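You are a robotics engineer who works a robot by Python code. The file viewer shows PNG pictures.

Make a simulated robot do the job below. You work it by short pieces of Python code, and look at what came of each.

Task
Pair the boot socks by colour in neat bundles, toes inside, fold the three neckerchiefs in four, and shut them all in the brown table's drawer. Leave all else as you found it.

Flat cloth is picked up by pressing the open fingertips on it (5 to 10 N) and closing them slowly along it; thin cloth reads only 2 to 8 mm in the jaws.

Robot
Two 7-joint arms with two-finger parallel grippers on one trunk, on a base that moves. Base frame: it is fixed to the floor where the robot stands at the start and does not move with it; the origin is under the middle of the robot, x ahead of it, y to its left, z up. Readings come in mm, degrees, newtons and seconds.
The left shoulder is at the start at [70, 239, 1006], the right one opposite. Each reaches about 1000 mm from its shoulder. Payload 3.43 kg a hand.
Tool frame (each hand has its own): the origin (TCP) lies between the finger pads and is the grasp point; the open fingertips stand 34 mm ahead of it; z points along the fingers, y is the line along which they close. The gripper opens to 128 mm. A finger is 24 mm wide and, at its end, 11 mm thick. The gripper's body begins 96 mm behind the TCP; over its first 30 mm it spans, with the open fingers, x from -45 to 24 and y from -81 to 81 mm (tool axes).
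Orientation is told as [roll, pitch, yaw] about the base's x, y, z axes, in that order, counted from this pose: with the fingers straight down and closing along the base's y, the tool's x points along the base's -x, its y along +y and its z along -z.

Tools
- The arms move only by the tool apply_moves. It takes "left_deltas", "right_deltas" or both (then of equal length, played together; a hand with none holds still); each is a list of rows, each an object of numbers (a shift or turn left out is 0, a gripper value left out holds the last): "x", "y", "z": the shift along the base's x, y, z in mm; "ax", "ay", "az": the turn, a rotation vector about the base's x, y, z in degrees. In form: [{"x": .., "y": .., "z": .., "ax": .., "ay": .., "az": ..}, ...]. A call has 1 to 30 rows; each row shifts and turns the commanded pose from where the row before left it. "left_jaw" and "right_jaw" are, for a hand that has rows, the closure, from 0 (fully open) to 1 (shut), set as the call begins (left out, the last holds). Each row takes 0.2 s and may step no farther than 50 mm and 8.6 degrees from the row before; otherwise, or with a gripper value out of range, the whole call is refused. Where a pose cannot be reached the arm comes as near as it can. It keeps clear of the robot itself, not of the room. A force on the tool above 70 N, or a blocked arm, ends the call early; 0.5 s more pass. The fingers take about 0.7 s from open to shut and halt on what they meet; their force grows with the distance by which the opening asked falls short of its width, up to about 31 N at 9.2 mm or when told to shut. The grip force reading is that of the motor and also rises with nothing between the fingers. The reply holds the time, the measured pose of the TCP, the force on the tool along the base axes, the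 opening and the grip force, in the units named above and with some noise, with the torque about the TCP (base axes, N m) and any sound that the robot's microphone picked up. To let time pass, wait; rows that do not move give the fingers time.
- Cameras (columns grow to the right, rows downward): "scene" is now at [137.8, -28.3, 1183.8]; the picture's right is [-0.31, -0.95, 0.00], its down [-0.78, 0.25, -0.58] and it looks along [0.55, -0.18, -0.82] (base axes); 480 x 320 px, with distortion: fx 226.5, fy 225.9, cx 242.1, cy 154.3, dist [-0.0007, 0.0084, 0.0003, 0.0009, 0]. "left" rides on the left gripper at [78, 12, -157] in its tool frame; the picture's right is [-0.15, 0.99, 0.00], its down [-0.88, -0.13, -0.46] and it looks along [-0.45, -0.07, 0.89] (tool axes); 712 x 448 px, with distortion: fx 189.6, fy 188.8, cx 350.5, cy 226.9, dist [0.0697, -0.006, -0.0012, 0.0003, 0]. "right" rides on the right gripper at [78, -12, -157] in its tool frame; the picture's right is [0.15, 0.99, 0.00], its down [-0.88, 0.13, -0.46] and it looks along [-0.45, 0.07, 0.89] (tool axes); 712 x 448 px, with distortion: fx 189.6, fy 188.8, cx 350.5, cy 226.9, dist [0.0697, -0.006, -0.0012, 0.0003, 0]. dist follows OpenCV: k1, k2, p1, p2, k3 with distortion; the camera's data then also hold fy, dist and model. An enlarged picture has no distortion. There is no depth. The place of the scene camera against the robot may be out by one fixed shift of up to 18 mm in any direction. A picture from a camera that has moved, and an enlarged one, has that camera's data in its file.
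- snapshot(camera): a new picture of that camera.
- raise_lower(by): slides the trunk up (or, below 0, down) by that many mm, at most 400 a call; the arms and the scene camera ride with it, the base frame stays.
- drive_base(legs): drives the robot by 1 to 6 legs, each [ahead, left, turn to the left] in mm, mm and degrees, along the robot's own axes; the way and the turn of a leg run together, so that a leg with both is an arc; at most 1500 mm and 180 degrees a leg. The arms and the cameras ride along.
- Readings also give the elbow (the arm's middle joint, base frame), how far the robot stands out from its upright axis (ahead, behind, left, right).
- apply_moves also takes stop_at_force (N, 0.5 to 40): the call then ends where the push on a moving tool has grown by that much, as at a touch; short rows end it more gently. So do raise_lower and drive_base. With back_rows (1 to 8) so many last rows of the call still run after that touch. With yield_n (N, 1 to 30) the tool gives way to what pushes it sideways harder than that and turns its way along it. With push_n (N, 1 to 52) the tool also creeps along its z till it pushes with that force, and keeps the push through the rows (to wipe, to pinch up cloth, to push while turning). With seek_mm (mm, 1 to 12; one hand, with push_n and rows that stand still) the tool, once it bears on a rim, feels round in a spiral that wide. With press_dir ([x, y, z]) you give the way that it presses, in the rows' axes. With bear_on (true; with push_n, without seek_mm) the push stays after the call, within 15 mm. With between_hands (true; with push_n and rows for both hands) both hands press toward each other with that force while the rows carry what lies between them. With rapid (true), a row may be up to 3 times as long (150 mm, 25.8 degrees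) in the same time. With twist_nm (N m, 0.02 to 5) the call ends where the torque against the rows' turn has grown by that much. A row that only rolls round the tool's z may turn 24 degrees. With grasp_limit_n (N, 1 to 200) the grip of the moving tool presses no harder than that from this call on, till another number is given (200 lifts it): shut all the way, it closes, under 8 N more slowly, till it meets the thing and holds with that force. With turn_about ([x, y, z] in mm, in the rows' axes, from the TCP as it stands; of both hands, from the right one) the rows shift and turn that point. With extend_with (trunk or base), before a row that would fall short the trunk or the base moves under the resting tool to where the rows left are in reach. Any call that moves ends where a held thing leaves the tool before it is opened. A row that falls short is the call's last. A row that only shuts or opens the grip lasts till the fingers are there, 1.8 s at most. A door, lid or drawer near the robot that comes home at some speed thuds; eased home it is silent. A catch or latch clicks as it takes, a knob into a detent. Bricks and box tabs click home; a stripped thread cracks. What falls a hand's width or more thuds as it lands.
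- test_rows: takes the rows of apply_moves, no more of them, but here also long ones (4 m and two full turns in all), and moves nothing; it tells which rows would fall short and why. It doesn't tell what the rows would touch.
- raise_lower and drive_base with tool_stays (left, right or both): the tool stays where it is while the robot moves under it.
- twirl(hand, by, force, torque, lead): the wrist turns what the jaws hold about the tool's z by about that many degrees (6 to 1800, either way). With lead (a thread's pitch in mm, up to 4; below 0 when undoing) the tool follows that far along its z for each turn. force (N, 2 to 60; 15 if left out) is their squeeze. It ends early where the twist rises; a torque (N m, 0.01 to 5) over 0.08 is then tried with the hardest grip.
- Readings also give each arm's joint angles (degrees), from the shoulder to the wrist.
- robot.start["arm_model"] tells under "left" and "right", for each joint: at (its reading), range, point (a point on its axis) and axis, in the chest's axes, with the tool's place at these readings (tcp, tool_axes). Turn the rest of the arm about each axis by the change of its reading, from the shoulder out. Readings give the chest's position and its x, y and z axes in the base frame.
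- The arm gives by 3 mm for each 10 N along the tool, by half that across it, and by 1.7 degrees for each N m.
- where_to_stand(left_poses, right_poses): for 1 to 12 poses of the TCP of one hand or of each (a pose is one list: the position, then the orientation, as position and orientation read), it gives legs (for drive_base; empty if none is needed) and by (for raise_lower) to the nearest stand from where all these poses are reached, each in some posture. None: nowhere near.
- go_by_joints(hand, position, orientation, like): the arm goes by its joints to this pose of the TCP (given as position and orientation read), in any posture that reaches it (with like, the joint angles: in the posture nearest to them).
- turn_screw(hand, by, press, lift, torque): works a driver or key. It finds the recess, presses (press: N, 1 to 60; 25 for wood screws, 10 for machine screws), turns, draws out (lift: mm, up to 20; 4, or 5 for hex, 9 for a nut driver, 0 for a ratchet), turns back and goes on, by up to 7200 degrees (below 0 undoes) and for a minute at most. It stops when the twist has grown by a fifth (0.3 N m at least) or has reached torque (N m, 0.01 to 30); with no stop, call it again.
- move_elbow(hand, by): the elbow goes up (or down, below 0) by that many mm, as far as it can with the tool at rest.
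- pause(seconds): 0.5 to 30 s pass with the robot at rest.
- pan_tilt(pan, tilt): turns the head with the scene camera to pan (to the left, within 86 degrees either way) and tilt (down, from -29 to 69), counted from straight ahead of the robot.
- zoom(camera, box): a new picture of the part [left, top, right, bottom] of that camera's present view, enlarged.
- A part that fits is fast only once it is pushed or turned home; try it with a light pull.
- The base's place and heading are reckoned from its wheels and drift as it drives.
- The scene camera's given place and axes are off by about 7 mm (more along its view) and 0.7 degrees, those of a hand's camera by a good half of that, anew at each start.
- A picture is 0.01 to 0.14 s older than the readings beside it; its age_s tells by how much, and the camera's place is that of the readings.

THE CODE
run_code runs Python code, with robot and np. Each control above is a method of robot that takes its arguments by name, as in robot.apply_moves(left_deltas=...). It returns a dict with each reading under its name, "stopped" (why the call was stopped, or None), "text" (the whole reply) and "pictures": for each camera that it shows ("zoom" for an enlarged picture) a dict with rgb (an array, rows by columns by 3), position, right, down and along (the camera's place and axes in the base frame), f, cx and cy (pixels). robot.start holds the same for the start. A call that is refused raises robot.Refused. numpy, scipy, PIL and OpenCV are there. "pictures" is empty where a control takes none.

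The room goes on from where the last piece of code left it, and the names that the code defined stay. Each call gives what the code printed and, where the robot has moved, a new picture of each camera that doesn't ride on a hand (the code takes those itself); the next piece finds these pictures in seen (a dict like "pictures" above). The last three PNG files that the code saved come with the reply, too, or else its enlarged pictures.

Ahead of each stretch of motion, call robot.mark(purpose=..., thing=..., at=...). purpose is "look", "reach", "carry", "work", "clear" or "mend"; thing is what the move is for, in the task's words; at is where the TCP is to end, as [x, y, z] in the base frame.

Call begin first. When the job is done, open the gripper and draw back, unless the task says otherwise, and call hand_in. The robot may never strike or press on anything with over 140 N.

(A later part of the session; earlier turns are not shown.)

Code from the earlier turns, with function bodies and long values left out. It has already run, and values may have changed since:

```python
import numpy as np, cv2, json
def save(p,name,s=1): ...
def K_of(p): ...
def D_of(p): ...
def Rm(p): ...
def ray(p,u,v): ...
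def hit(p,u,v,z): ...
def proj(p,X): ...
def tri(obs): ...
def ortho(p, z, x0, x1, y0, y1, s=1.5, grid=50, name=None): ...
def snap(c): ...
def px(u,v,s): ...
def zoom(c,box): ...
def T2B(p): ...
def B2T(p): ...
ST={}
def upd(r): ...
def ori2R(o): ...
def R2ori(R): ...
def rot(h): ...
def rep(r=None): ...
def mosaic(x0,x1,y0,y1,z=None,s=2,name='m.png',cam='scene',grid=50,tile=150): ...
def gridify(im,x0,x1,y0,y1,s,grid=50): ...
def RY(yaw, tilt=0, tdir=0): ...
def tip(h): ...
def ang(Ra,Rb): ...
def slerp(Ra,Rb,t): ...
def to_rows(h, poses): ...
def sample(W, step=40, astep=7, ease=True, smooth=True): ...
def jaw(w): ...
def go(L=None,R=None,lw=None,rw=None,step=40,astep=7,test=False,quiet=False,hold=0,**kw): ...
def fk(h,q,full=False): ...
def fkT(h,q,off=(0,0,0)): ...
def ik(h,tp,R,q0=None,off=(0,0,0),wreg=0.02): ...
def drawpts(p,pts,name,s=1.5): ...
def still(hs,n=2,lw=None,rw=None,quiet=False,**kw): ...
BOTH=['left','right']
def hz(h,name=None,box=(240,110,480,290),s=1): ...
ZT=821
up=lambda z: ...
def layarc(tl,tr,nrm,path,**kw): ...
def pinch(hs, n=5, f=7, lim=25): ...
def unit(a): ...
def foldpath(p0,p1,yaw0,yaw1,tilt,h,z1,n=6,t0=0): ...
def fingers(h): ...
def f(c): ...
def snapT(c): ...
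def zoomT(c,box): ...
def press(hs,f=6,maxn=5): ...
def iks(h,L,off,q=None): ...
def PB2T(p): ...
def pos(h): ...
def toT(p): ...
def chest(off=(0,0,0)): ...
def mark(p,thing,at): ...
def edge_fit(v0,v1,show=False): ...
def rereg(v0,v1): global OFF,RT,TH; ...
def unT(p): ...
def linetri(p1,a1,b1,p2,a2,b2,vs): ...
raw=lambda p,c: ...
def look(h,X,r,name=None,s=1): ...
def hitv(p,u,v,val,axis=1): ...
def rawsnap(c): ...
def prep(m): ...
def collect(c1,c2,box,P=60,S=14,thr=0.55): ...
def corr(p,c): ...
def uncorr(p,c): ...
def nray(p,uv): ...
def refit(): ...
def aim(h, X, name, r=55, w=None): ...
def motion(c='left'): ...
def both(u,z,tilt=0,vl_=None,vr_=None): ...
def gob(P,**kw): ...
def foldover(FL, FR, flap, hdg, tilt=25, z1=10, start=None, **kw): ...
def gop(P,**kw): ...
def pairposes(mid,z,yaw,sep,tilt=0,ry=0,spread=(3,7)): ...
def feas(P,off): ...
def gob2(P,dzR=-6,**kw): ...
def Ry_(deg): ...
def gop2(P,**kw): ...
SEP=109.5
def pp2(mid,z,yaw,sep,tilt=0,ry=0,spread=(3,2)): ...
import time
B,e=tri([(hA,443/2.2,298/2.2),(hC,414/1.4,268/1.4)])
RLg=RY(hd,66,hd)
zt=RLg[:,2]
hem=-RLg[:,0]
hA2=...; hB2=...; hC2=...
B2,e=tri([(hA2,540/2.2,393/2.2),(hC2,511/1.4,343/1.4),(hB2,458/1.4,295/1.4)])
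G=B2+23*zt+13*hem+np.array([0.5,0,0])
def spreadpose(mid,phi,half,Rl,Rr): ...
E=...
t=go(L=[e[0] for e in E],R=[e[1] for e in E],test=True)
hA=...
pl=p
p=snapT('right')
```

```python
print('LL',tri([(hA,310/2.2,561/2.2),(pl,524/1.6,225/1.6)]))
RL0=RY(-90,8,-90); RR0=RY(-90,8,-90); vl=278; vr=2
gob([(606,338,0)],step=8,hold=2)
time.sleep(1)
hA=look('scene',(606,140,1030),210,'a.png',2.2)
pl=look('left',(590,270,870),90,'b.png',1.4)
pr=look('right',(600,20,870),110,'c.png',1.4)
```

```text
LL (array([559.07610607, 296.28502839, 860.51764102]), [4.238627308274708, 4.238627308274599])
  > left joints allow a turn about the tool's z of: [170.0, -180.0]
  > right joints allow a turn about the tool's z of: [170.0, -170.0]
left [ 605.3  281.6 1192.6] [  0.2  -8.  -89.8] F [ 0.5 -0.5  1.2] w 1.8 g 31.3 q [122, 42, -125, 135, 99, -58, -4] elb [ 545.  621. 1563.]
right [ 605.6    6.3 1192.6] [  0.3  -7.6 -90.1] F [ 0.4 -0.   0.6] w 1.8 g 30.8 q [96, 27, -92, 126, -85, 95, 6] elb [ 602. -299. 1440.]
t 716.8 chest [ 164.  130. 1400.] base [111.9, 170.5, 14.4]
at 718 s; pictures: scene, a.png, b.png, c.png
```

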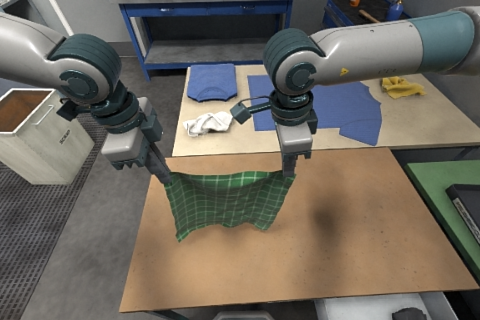

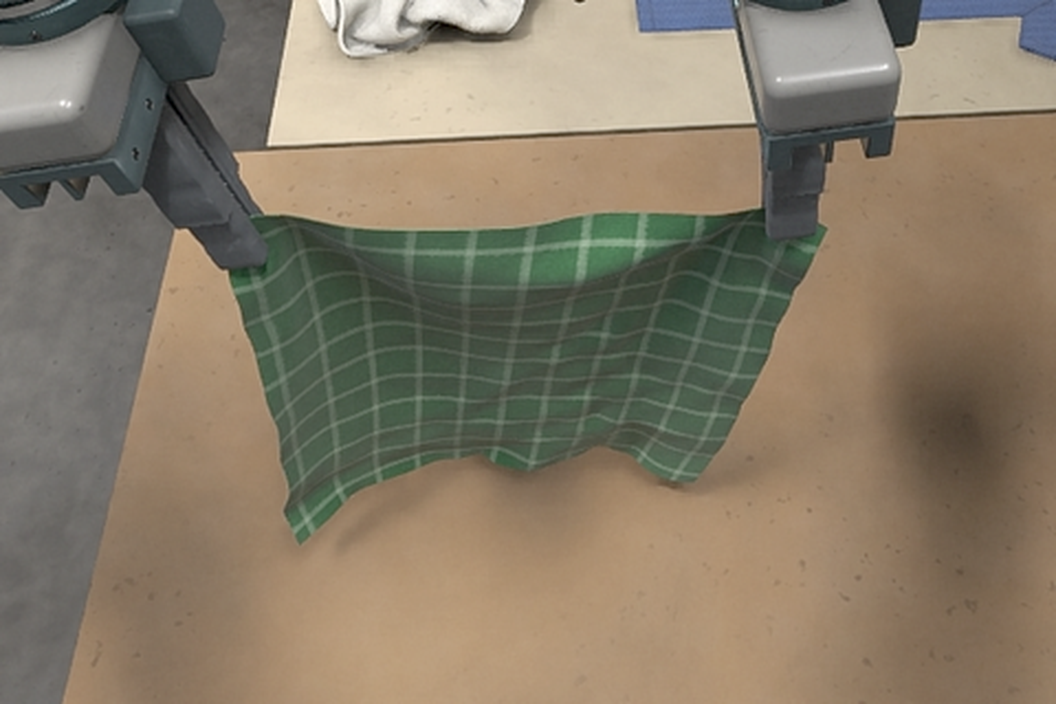

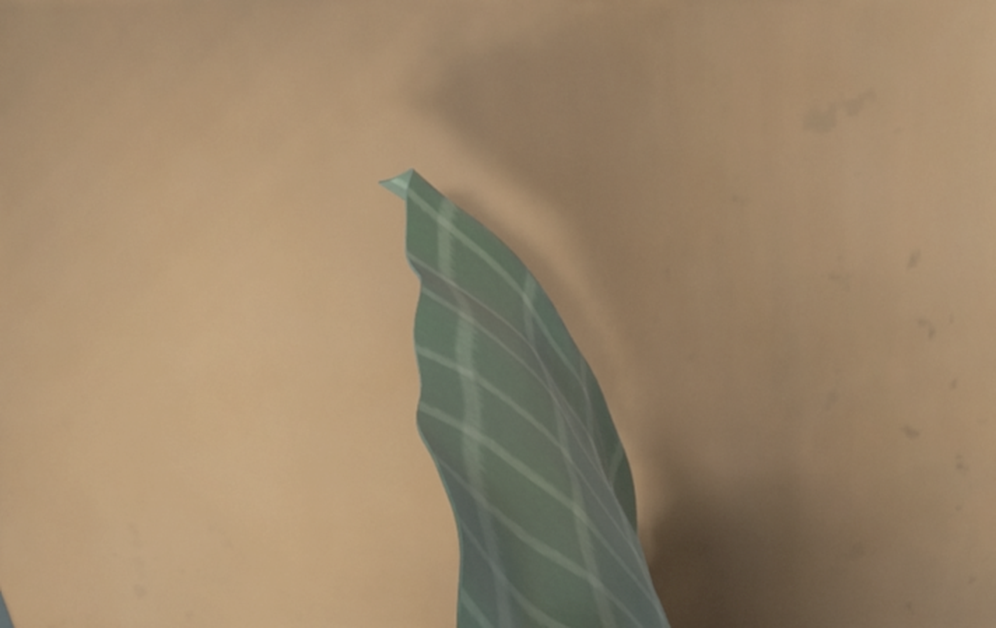

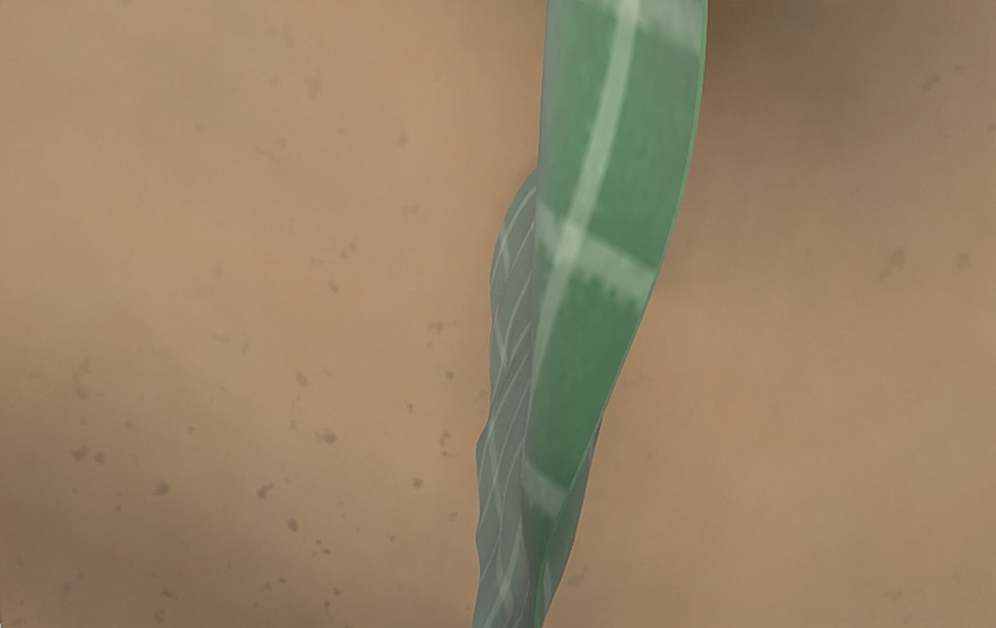

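```python
P1_=[(609,323,0),(632,305,-3),(683,277,-8),(730,227,-10)]
E=[both(*p) for p in P1_]
t=gob2(P1_+[(785,155,-8),(835,110,0)],dzR=7,test=True)
if 'every row' in str(t):
    mark('work','green neckerchief',(835,278,ZT+144))
    gob2(P1_,dzR=7,step=18)
    hA=look('scene',(690,140,900),220,'a.png',2.2)
```

```text
10 rows: every row is in reach
  > left joints allow a turn about the tool's z of: [140.0, -210.0]
  > right joints allow a turn about the tool's z of: [190.0, -140.0]
left [ 736.3  283.1 1081.1] [-10.1  -7.9 -88.7] F [ 0.6 -0.8  1.9] w 1.8 g 31.1 q [104, 35, -125, 101, 111, -60, -32] elb [ 611.  572. 1470.]
right [ 736.     7.4 1088.1] [ -9.9  -8.2 -88.4] F [ 0.7 -0.1  0.5] w 1.8 g 31.2 q [86, 21, -96, 92, -88, 94, -22] elb [ 620. -256. 1368.]
t 721.3 chest [ 165.  130. 1399.] base [111.9, 170.5, 14.4]
at 721 s; pictures: scene, a.png
```

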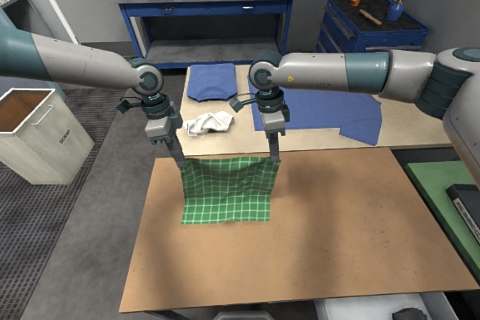

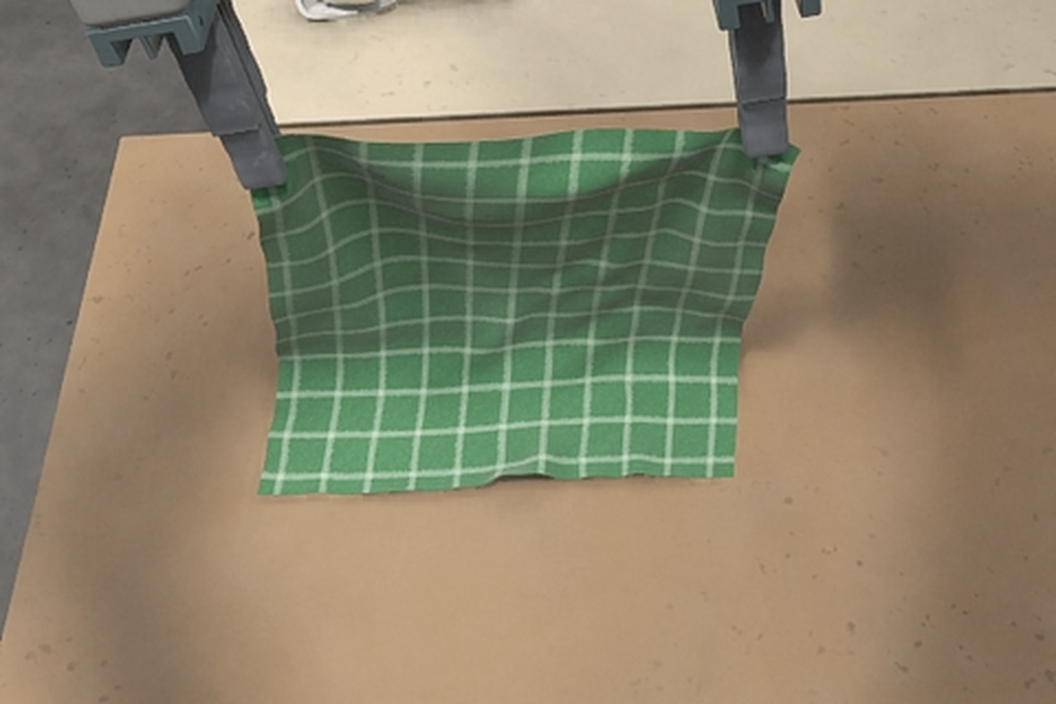

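```python
gob2([(785,157,-8),(830,112,0)],dzR=7,step=18)
M=mosaic(560,900,-80,360,z=ZT+1,s=2.4,cam='scene',name='a.png',grid=20,tile=80)
hA=look('scene',(740,140,850),200,'b.png',2.2)
```

```text
> left joints allow a turn about the tool's z of: [130.0, -220.0]
  > right joints allow a turn about the tool's z of: [210.0, -140.0]
left [831.3 283.1 967.6] [ -0.4  -8.3 -90.1] F [ 0.7 -0.7  0.5] w 1.8 g 31.0 q [90, 29, -122, 83, 101, -51, -39] elb [ 636.  533. 1382.]
right [829.9   6.9 973.9] [ -0.3  -7.7 -90.1] F [ 0.1 -0.1  0.9] w 1.8 g 30.9 q [78, 15, -100, 73, -102, 80, -32] elb [ 624. -214. 1308.]
t 723.8 chest [ 166.  130. 1400.] base [111.9, 170.5, 14.4]
at 724 s; pictures: scene, a.png, b.png
```

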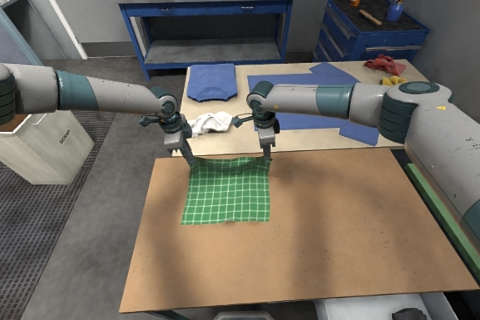

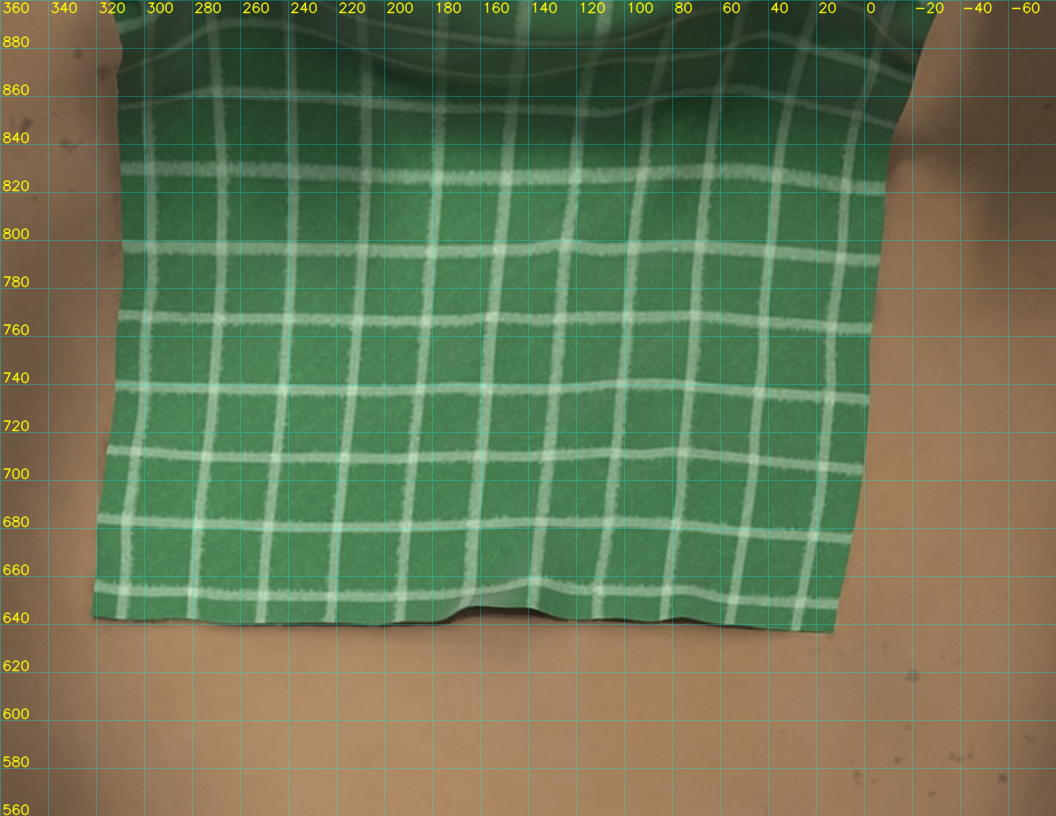

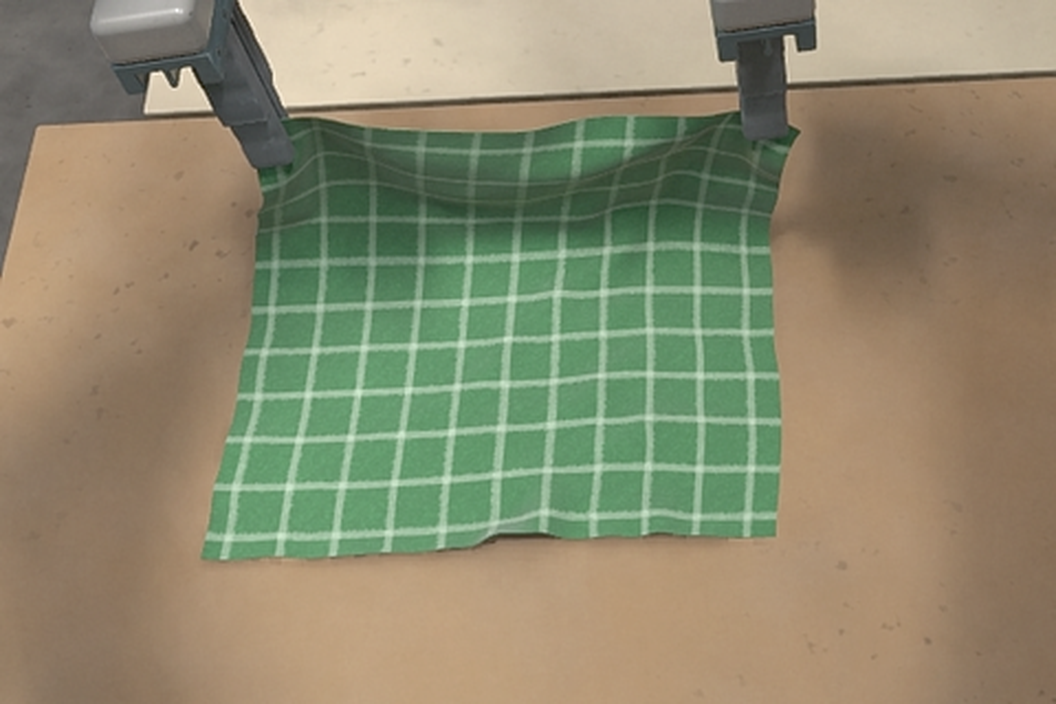

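```python
def foldE(P):
    L=[];R=[]
    for u,z,tilt,dv,du,dz in P:
        l,r=both(u,z,tilt,278+dv,2+dv*1.06)
        L.append((np.array(l[0],float),l[1])); R.append((np.array(r[0],float)+np.array([du,0,dz]),r[1]))
    return L,R
Pa=[(803,104,8,12,-2,8),(755,98,20,22,-7,8),(722,79,29,28,-11,7)]
Pb=[(688,53,36,30,-14,4),(666,18,39,30,-16,0)]
L,R=foldE(Pa+Pb); t=go(L=L,R=R,test=True)
if 'every row' in str(t):
    mark('work','green neckerchief',(645,308,ZT+44))
    L,R=foldE(Pa); go(L=L,R=R,step=16,astep=5)
    M=mosaic(560,900,-80,380,z=ZT+1,s=2.3,cam='scene',name='a.png',grid=20,tile=80)
    pl=look('left',(720,300,ZT+30),130,'b.png',1.4)
    pr=look('right',(720,40,ZT+30),130,'c.png',1.4)
```

```text
8 rows: every row is in reach
  > left joints allow a turn about the tool's z of: [210.0, -270.0]
  > right joints allow a turn about the tool's z of: [180.0, -220.0]
left [705.  310.2 929. ] [ 29.4  -6.8 -93.7] F [ 1.9 -1.   0.7] w 1.8 g 31.0 q [78, 44, -123, 122, 22, -59, 17] elb [ 567.  631. 1312.]
right [694.8  37.2 936.6] [ 29.3  -7.5 -93.8] F [-0.5 -0.2  1.2] w 1.8 g 30.6 q [72, 19, -113, 114, -145, 87, 16] elb [ 601. -243. 1260.]
t 726.7 chest [ 164.  131. 1399.] base [111.9, 170.5, 14.4]
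at 727 s; pictures: scene, a.png, b.png, c.png
```

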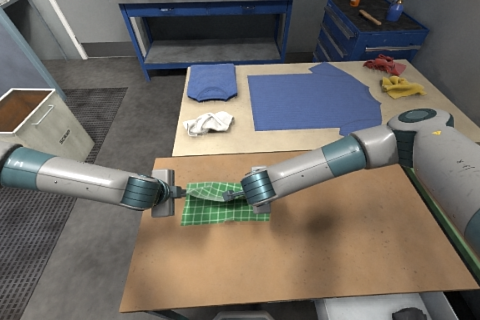

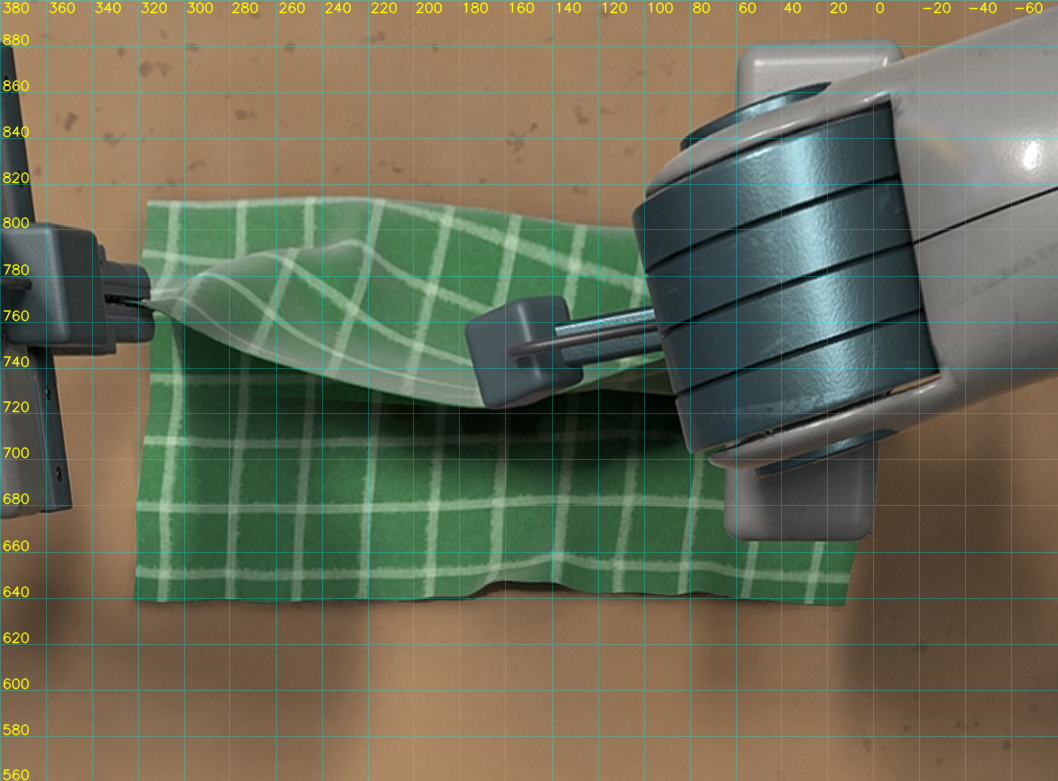

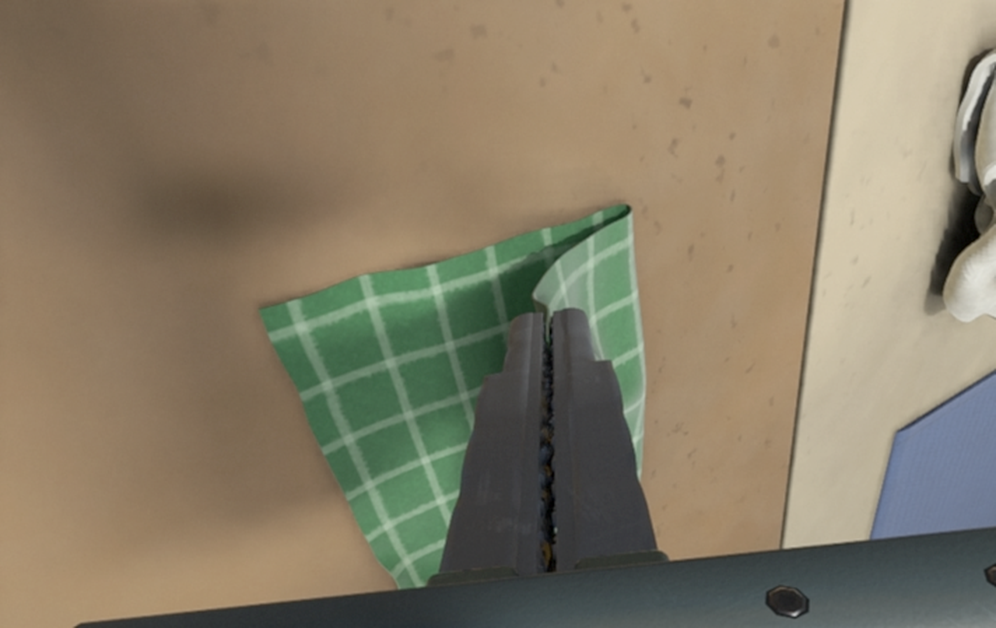

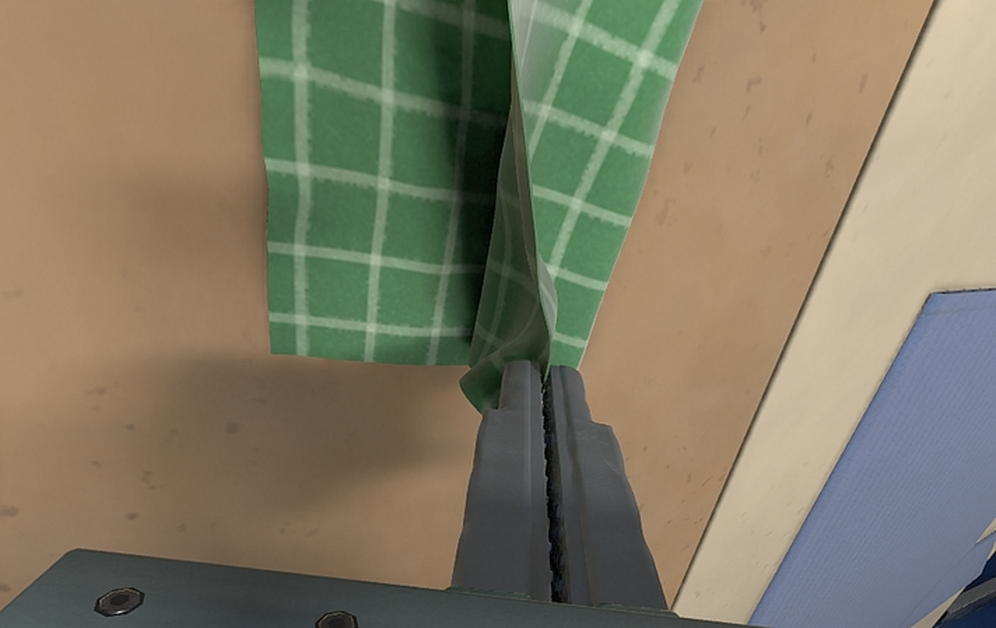

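```python
Pb=[(687,53,36,30,-14,4),(663,19,39,30,-15,0)]
L,R=foldE(Pb); go(L=L,R=R,step=14,astep=5)
pl=look('left',(700,300,ZT+10),110,'b.png',1.4)
pr=look('right',(690,50,ZT+10),110,'c.png',1.4)
M=mosaic(560,900,-80,380,z=ZT+1,s=2.3,cam='scene',name='a.png',grid=20,tile=80)
```

```text
> left joints allow a turn about the tool's z of: [220.0, -270.0]
  > right joints allow a turn about the tool's z of: [140.0, -230.0]
left [642.1 313.4 866.2] [ 39.2  -6.5 -94.8] F [ 1.1 -1.9  0. ] w 1.8 g 30.9 q [61, 44, -124, 123, -6, -69, 28] elb [ 529.  632. 1228.]
right [626.   38.4 866. ] [ 39.2  -6.1 -95. ] F [-0.9  0.3  0.7] w 1.8 g 30.9 q [65, 14, -127, 115, -164, 93, 35] elb [ 588. -207. 1204.]
t 729.2 chest [ 164.  131. 1399.] base [111.9, 170.5, 14.4]
at 729 s; pictures: scene, b.png, c.png, a.png
```

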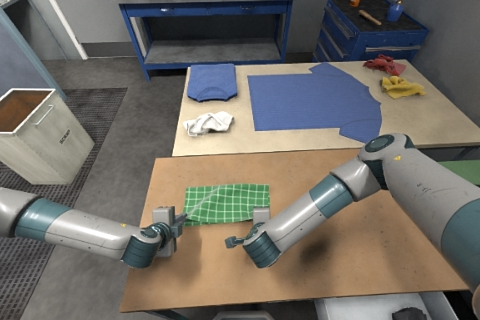

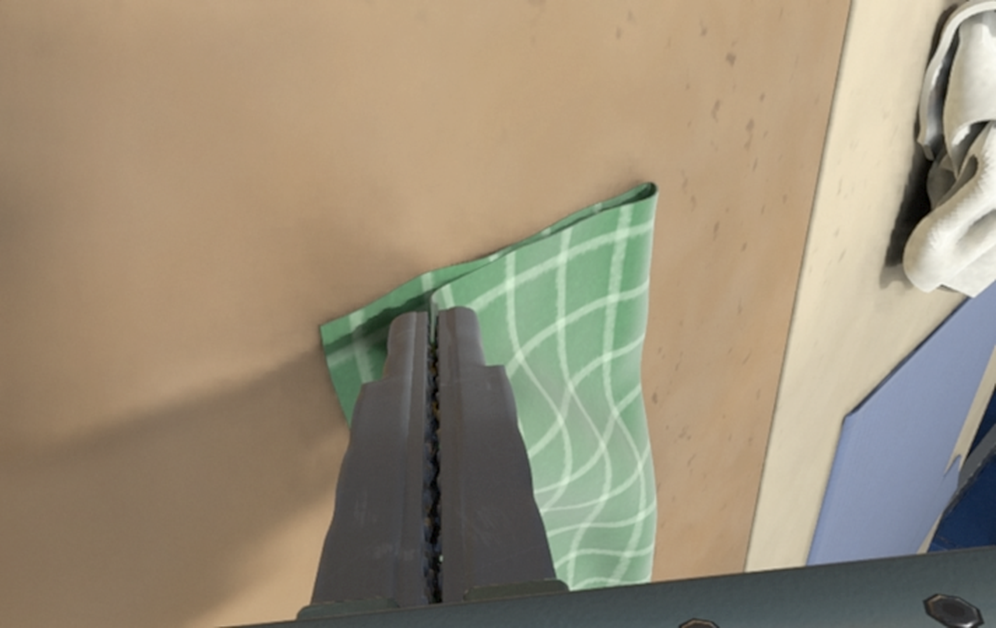

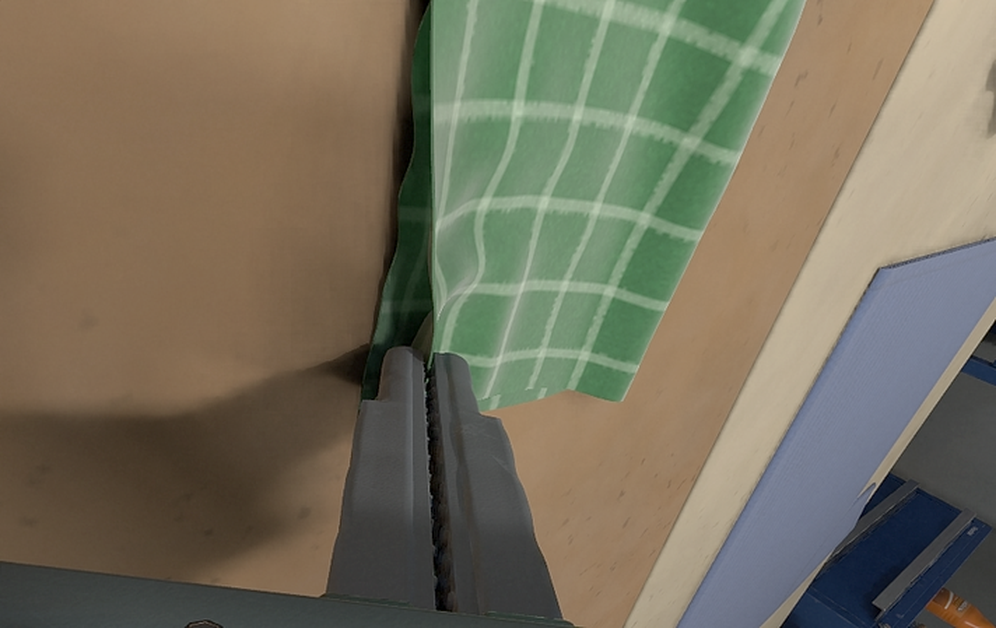

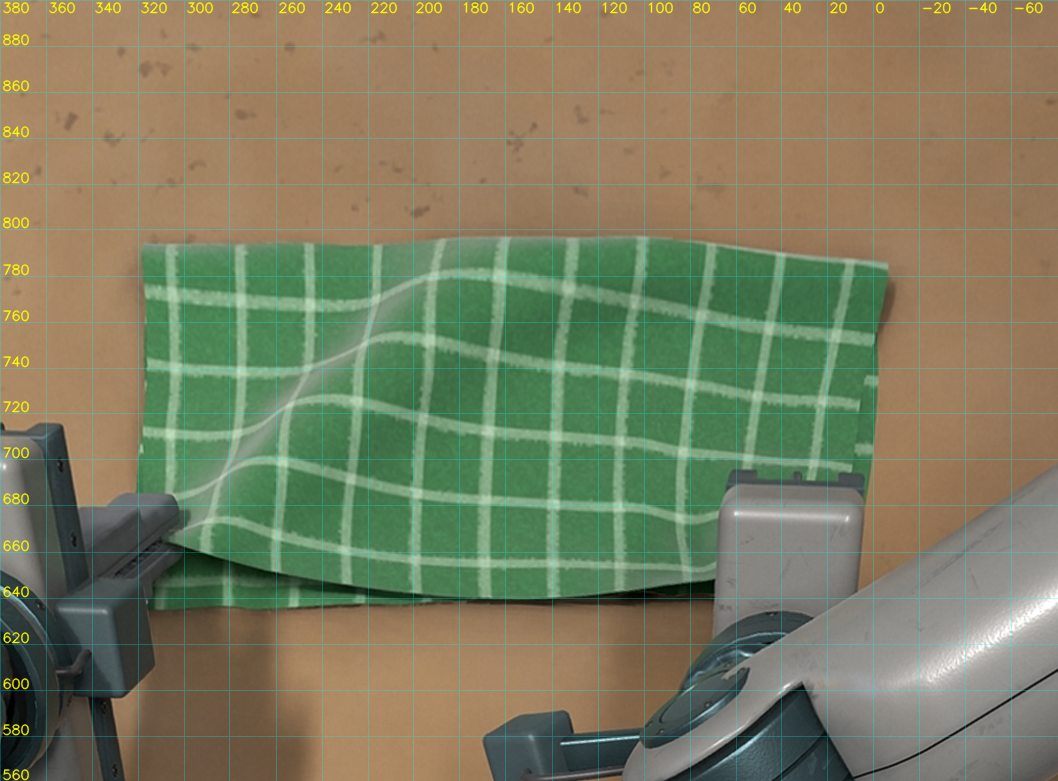

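```python
tl,tr=tip('left'),tip('right'); Rl,Rr=rot('left'),rot('right')
tl1=tl+np.array([-2,-3,-1]); tr1=tr+np.array([0,-6,-1])
go(L=[(tl1,Rl)],R=[(tr1,Rr)],step=8,quiet=True)
mark('clear','green neckerchief',tl1+np.array([-50,0,90]))
still(BOTH,2,lw=15,rw=15,quiet=True)
Rl2=both(0,0,28)[0][1]; Rr2=both(0,0,26)[1][1]
L=[(tl1+np.array([-20,0,8]),Rl),(tl1+np.array([-36,0,26]),Rl),(tl1+np.array([-40,0,75]),Rl2)]
R=[(tr1+np.array([-14,-2,8]),Rr),(tr1+np.array([-26,-4,28]),both(0,0,35)[1][1]),(tr1+np.array([-22,-6,80]),Rr2)]
t=go(L=L,R=R,test=True)
if 'every row' in str(t):
    go(L=L,R=R,step=16)
    pl=look('left',(700,300,ZT+10),110,'b.png',1.4)
    pr=look('right',(690,50,ZT+10),110,'c.png',1.4)
    M=mosaic(560,900,-80,380,z=ZT+1,s=2.3,cam='scene',name='a.png',grid=20,tile=80)
```

```text
4 rows: every row is in reach
  > left joints allow a turn about the tool's z of: [210.0, -260.0]
  > right joints allow a turn about the tool's z of: [180.0, -230.0]
left [605.6 310.8 943.5] [ 28.5  -6.9 -94. ] F [ 0.2 -1.3  0.2] w 14.8 g 0.0 q [71, 48, -122, 137, 14, -72, 21] elb [ 539.  651. 1284.]
right [609.6  26.2 949.2] [ 26.5  -6.7 -93.7] F [-0.6  0.2  0.2] w 14.8 g 0.1 q [76, 18, -120, 127, -144, 91, 30] elb [ 610. -239. 1280.]
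t 733.0 chest [ 164.  131. 1399.] base [111.9, 170.5, 14.4]
at 733 s; pictures: scene, b.png, c.png, a.png
```

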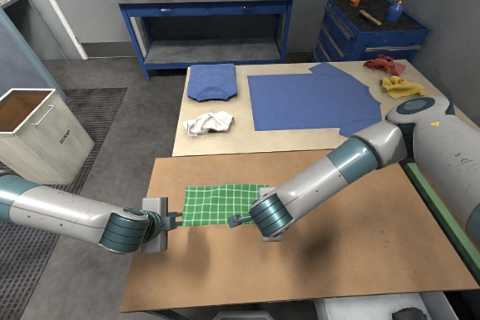

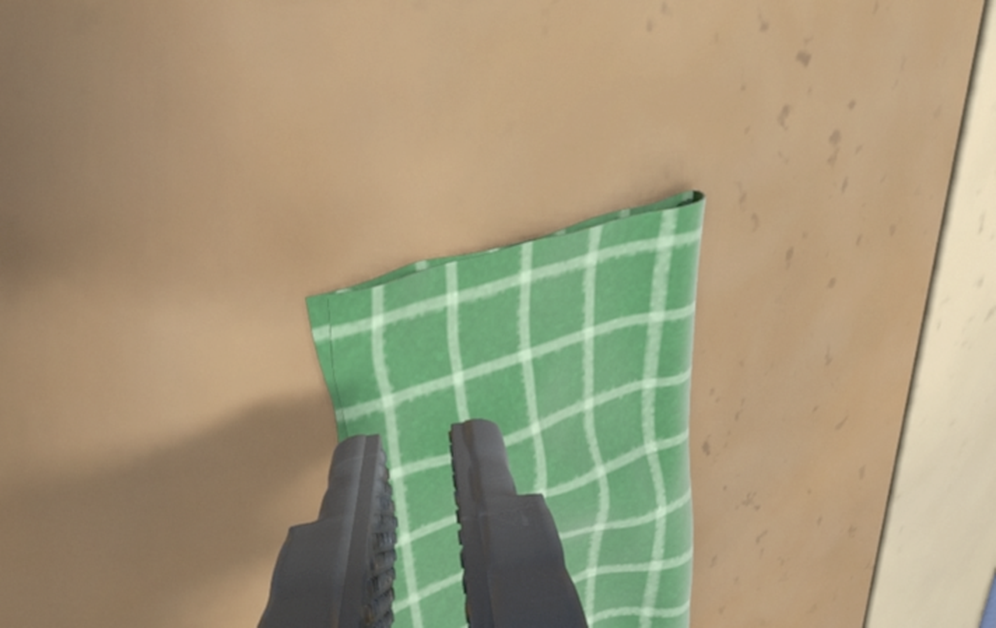

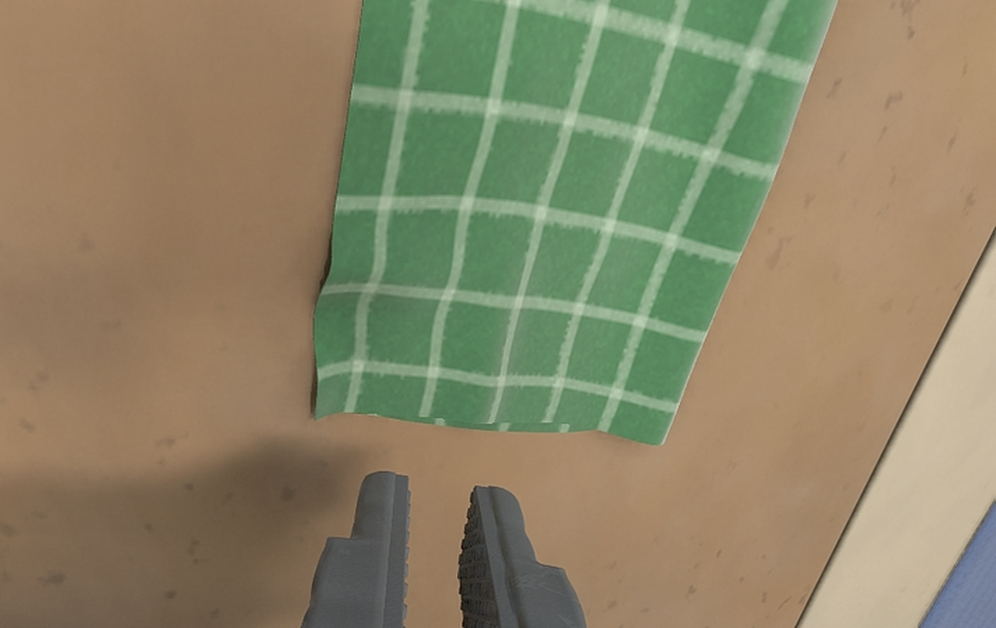

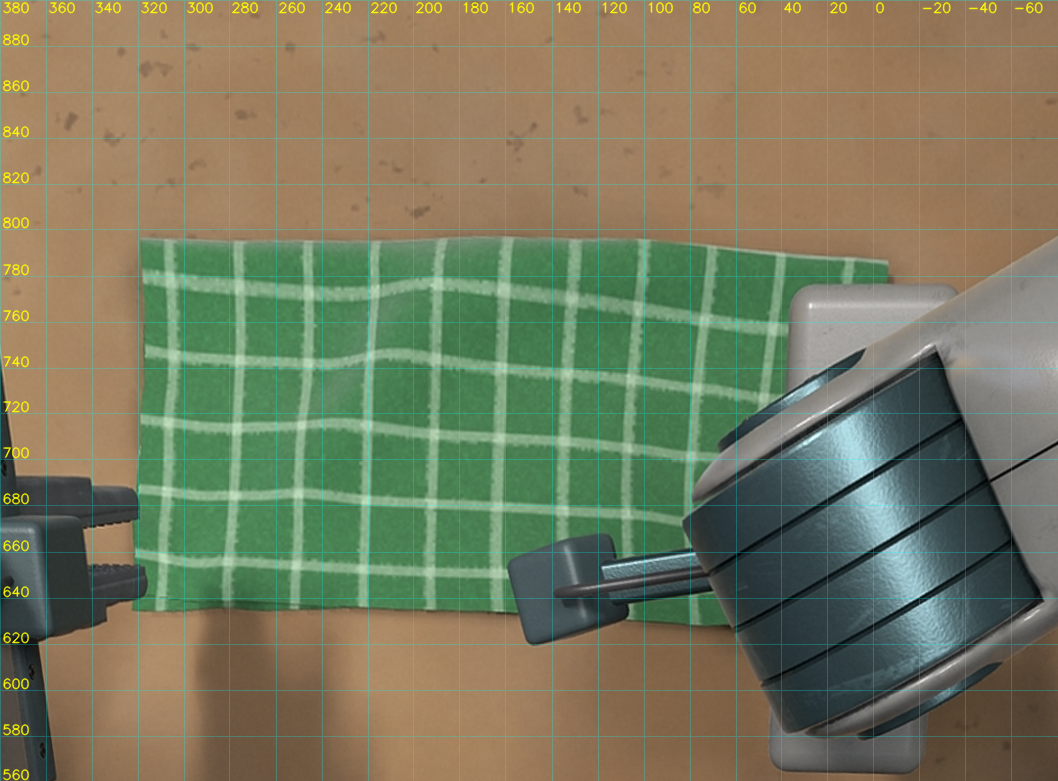

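```python
M=mosaic(610,810,-40,100,z=ZT+2,s=5,cam='right',name='a.png',grid=10,tile=120)
print(SEP if 'SEP' in globals() else None)
```

```text
109.5
at 733 s; pictures: a.png
```

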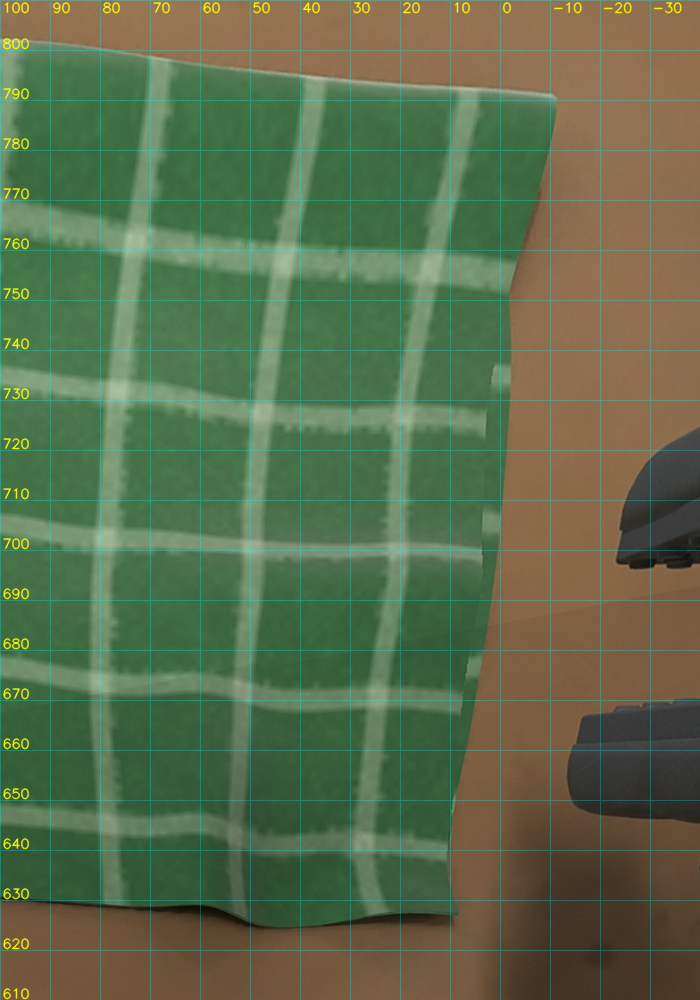

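```python
SEP=111; mid=(708,23); yw=-6.7
Ph=pp2(mid,ZT+32,yw,SEP,2.5); Pd=pp2(mid,ZT+3,yw,SEP,2.5)
L=[(np.array([715,200,ZT+95.]),RY(-135,12,0)),(np.array([768,60,ZT+62.]),RY(-178,3,60)),Ph[0]]
R=[(np.array([638,25,ZT+85.]),RY(-45,10,0)),(np.array([650,29,ZT+55.]),RY(-12,2,40)),Ph[1]]
t=go(L=L+[Pd[0]],R=R+[Pd[1]],test=True)
if 'every row' in str(t):
    mark('reach','end of the halved green neckerchief',(708,22,ZT+36))
    go(L=L,R=R,lw=44,rw=44,step=35,astep=8)
    aim('left',Pd[0][0],'a.png',r=55); aim('right',Pd[1][0],'b.png',r=55)
```

```text
17 rows: every row is in reach
  > left joints allow a turn about the tool's z of: [50.0, -170.0]
  > right joints allow a turn about the tool's z of: [170.0, -100.0]
left [764.5  14.4 886.8] [ -2.6  -3.2 173.3] F [0.1 0.5 1. ] w 43.9 g 0.0 q [78, -6, -120, 59, 96, -63, -117] elb [ 646.  269. 1295.]
right [652.5  27.  886.6] [ 2.5 -1.9 -6.8] F [-0.5 -0.7  0.6] w 43.6 g 0.0 q [82, 20, -126, 105, -114, 54, -80] elb [ 616. -252. 1323.]
t 737.3 chest [ 165.  129. 1399.] base [111.9, 170.5, 14.4]
at 737 s; pictures: scene, a.png, b.png
```

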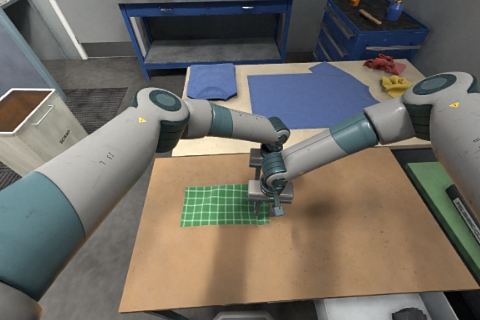

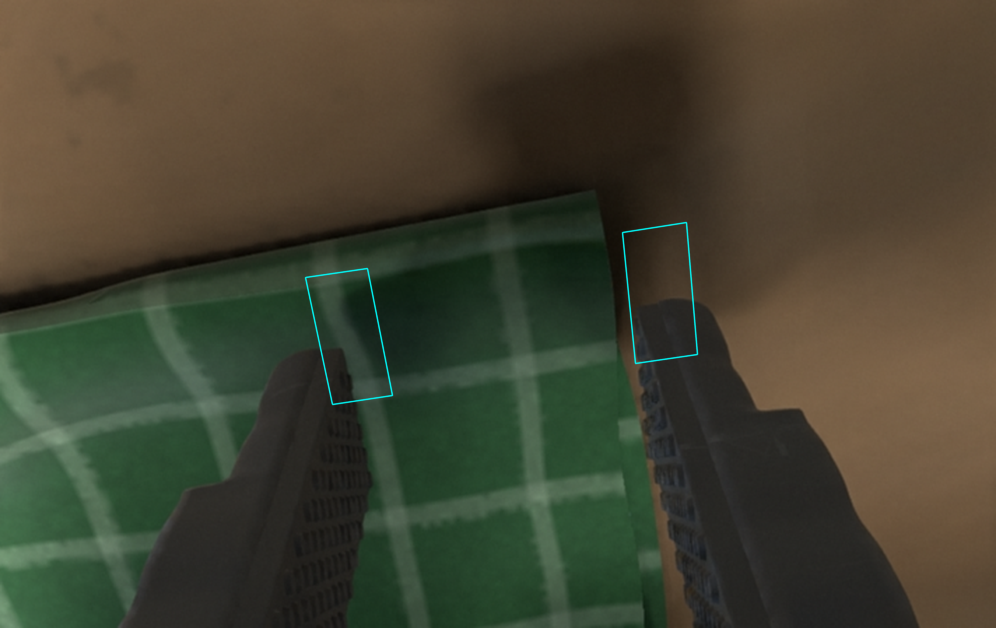

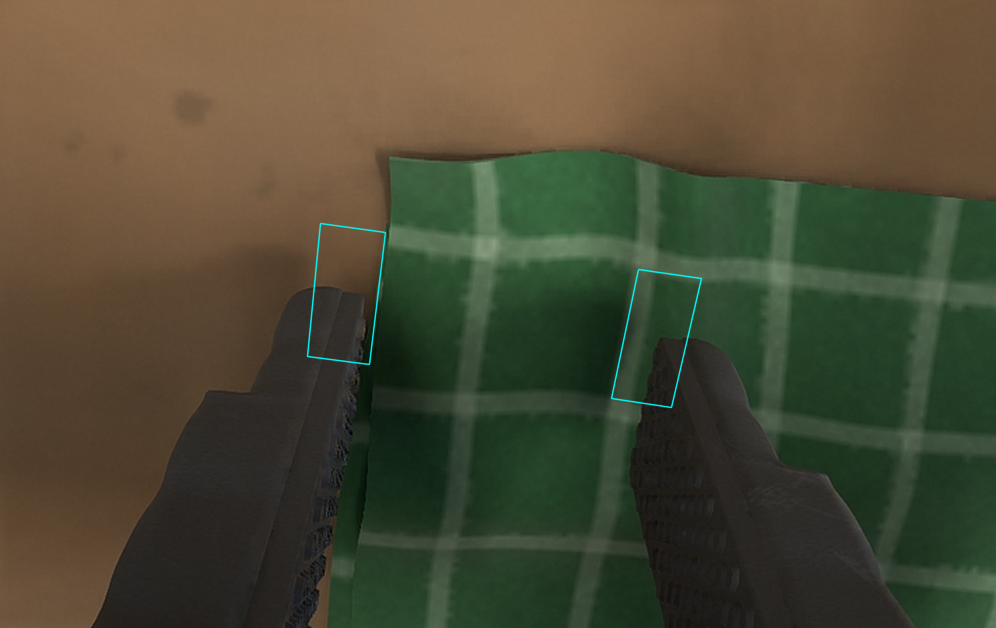

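```python
Pd=((Pd[0][0]+np.array([0,-0.5,0]),Pd[0][1]),(Pd[1][0]+np.array([0,-3.7,0]),Pd[1][1]))
go(L=[Pd[0]],R=[Pd[1]],step=14,quiet=True)
for i in range(4):
    still(BOTH,3,push_n=8,quiet=True)
    F=[float(B2T(ST[h+'_force'])[2]) for h in BOTH]; print(np.round(F,1),[tip(h).round(1) for h in BOTH])
    if min(F)>6.5: break
look('left',tip('left'),50,'a.png',1.4); look('right',tip('right'),50,'b.png',1.4)
```

```text
[5.1 5.8] [array([763.6,  15.9, 822.1]), array([652.7,  26.4, 822.5])]
[8.5 7.5] [array([763.7,  15.9, 821.9]), array([652.8,  26.4, 822.3])]
at 740 s; pictures: scene, a.png, b.png
```

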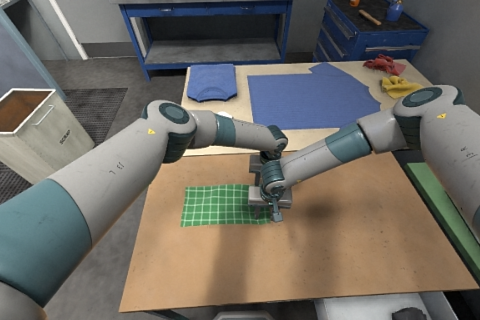

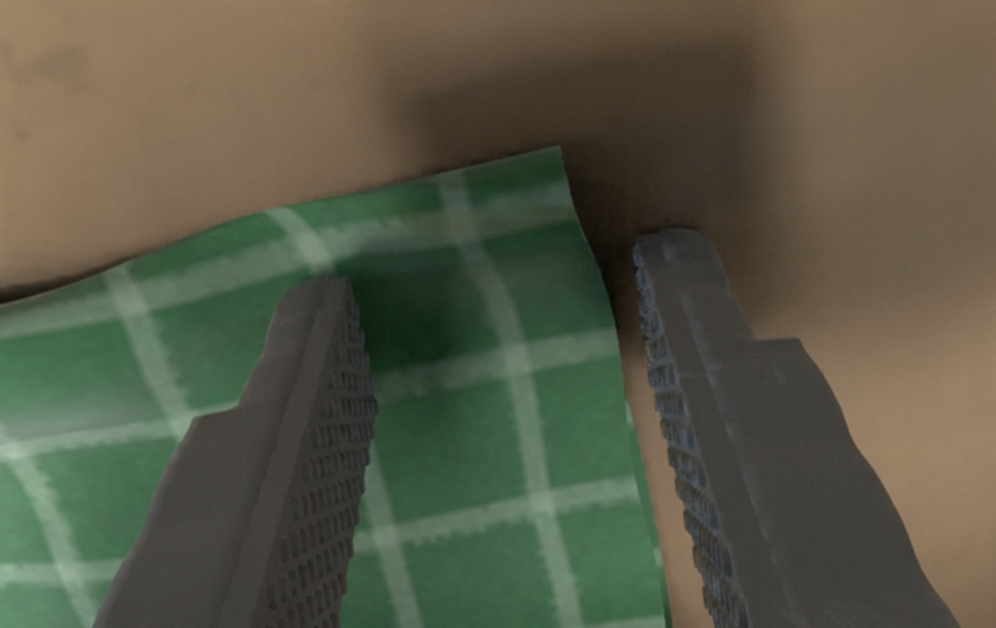

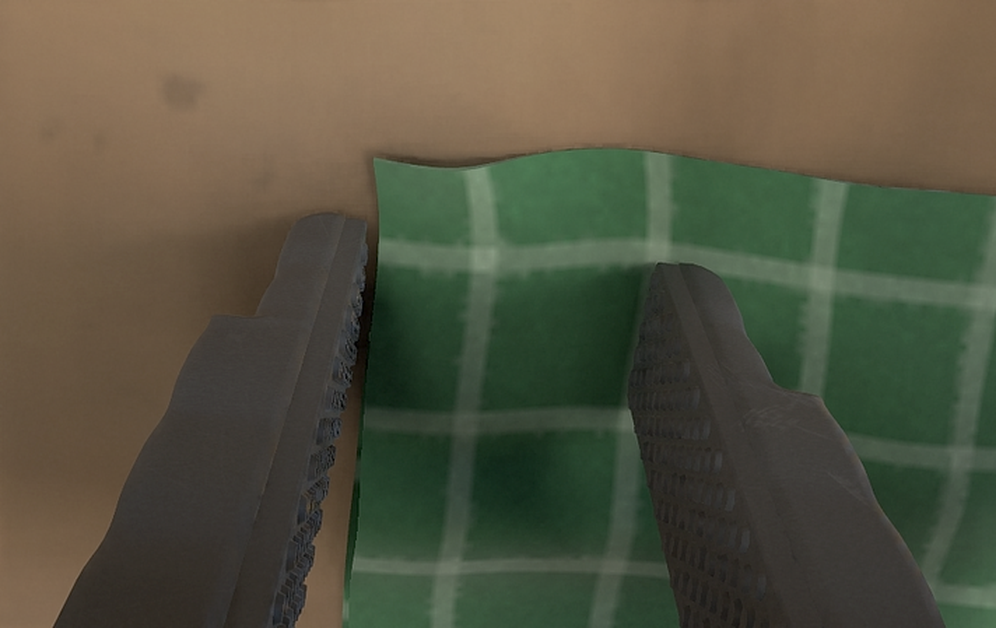

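```python
still(BOTH,7,lw=0,rw=0,push_n=8,grasp_limit_n=31)
look('left',tip('left'),50,'a.png',1.4); look('right',tip('right'),50,'b.png',1.4)
```

```text
> left joints allow a turn about the tool's z of: [50.0, -170.0]
  > right joints allow a turn about the tool's z of: [170.0, -100.0]
left [764.6  14.3 855.6] [ -2.4  -2.5 173.4] F [-0.4 -0.1  9.2] w 3.2 g 31.2 q [75, -8, -122, 55, 95, -61, -118] elb [ 636.  260. 1273.]
right [652.2  26.  856.4] [ 2.9 -2.  -6.8] F [-0.4 -0.7  7.9] w 2.9 g 31.4 q [79, 19, -126, 102, -116, 52, -81] elb [ 612. -249. 1300.]
t 742.8 chest [ 163.  129. 1400.] base [111.9, 170.5, 14.4]
at 743 s; pictures: scene, a.png, b.png
```

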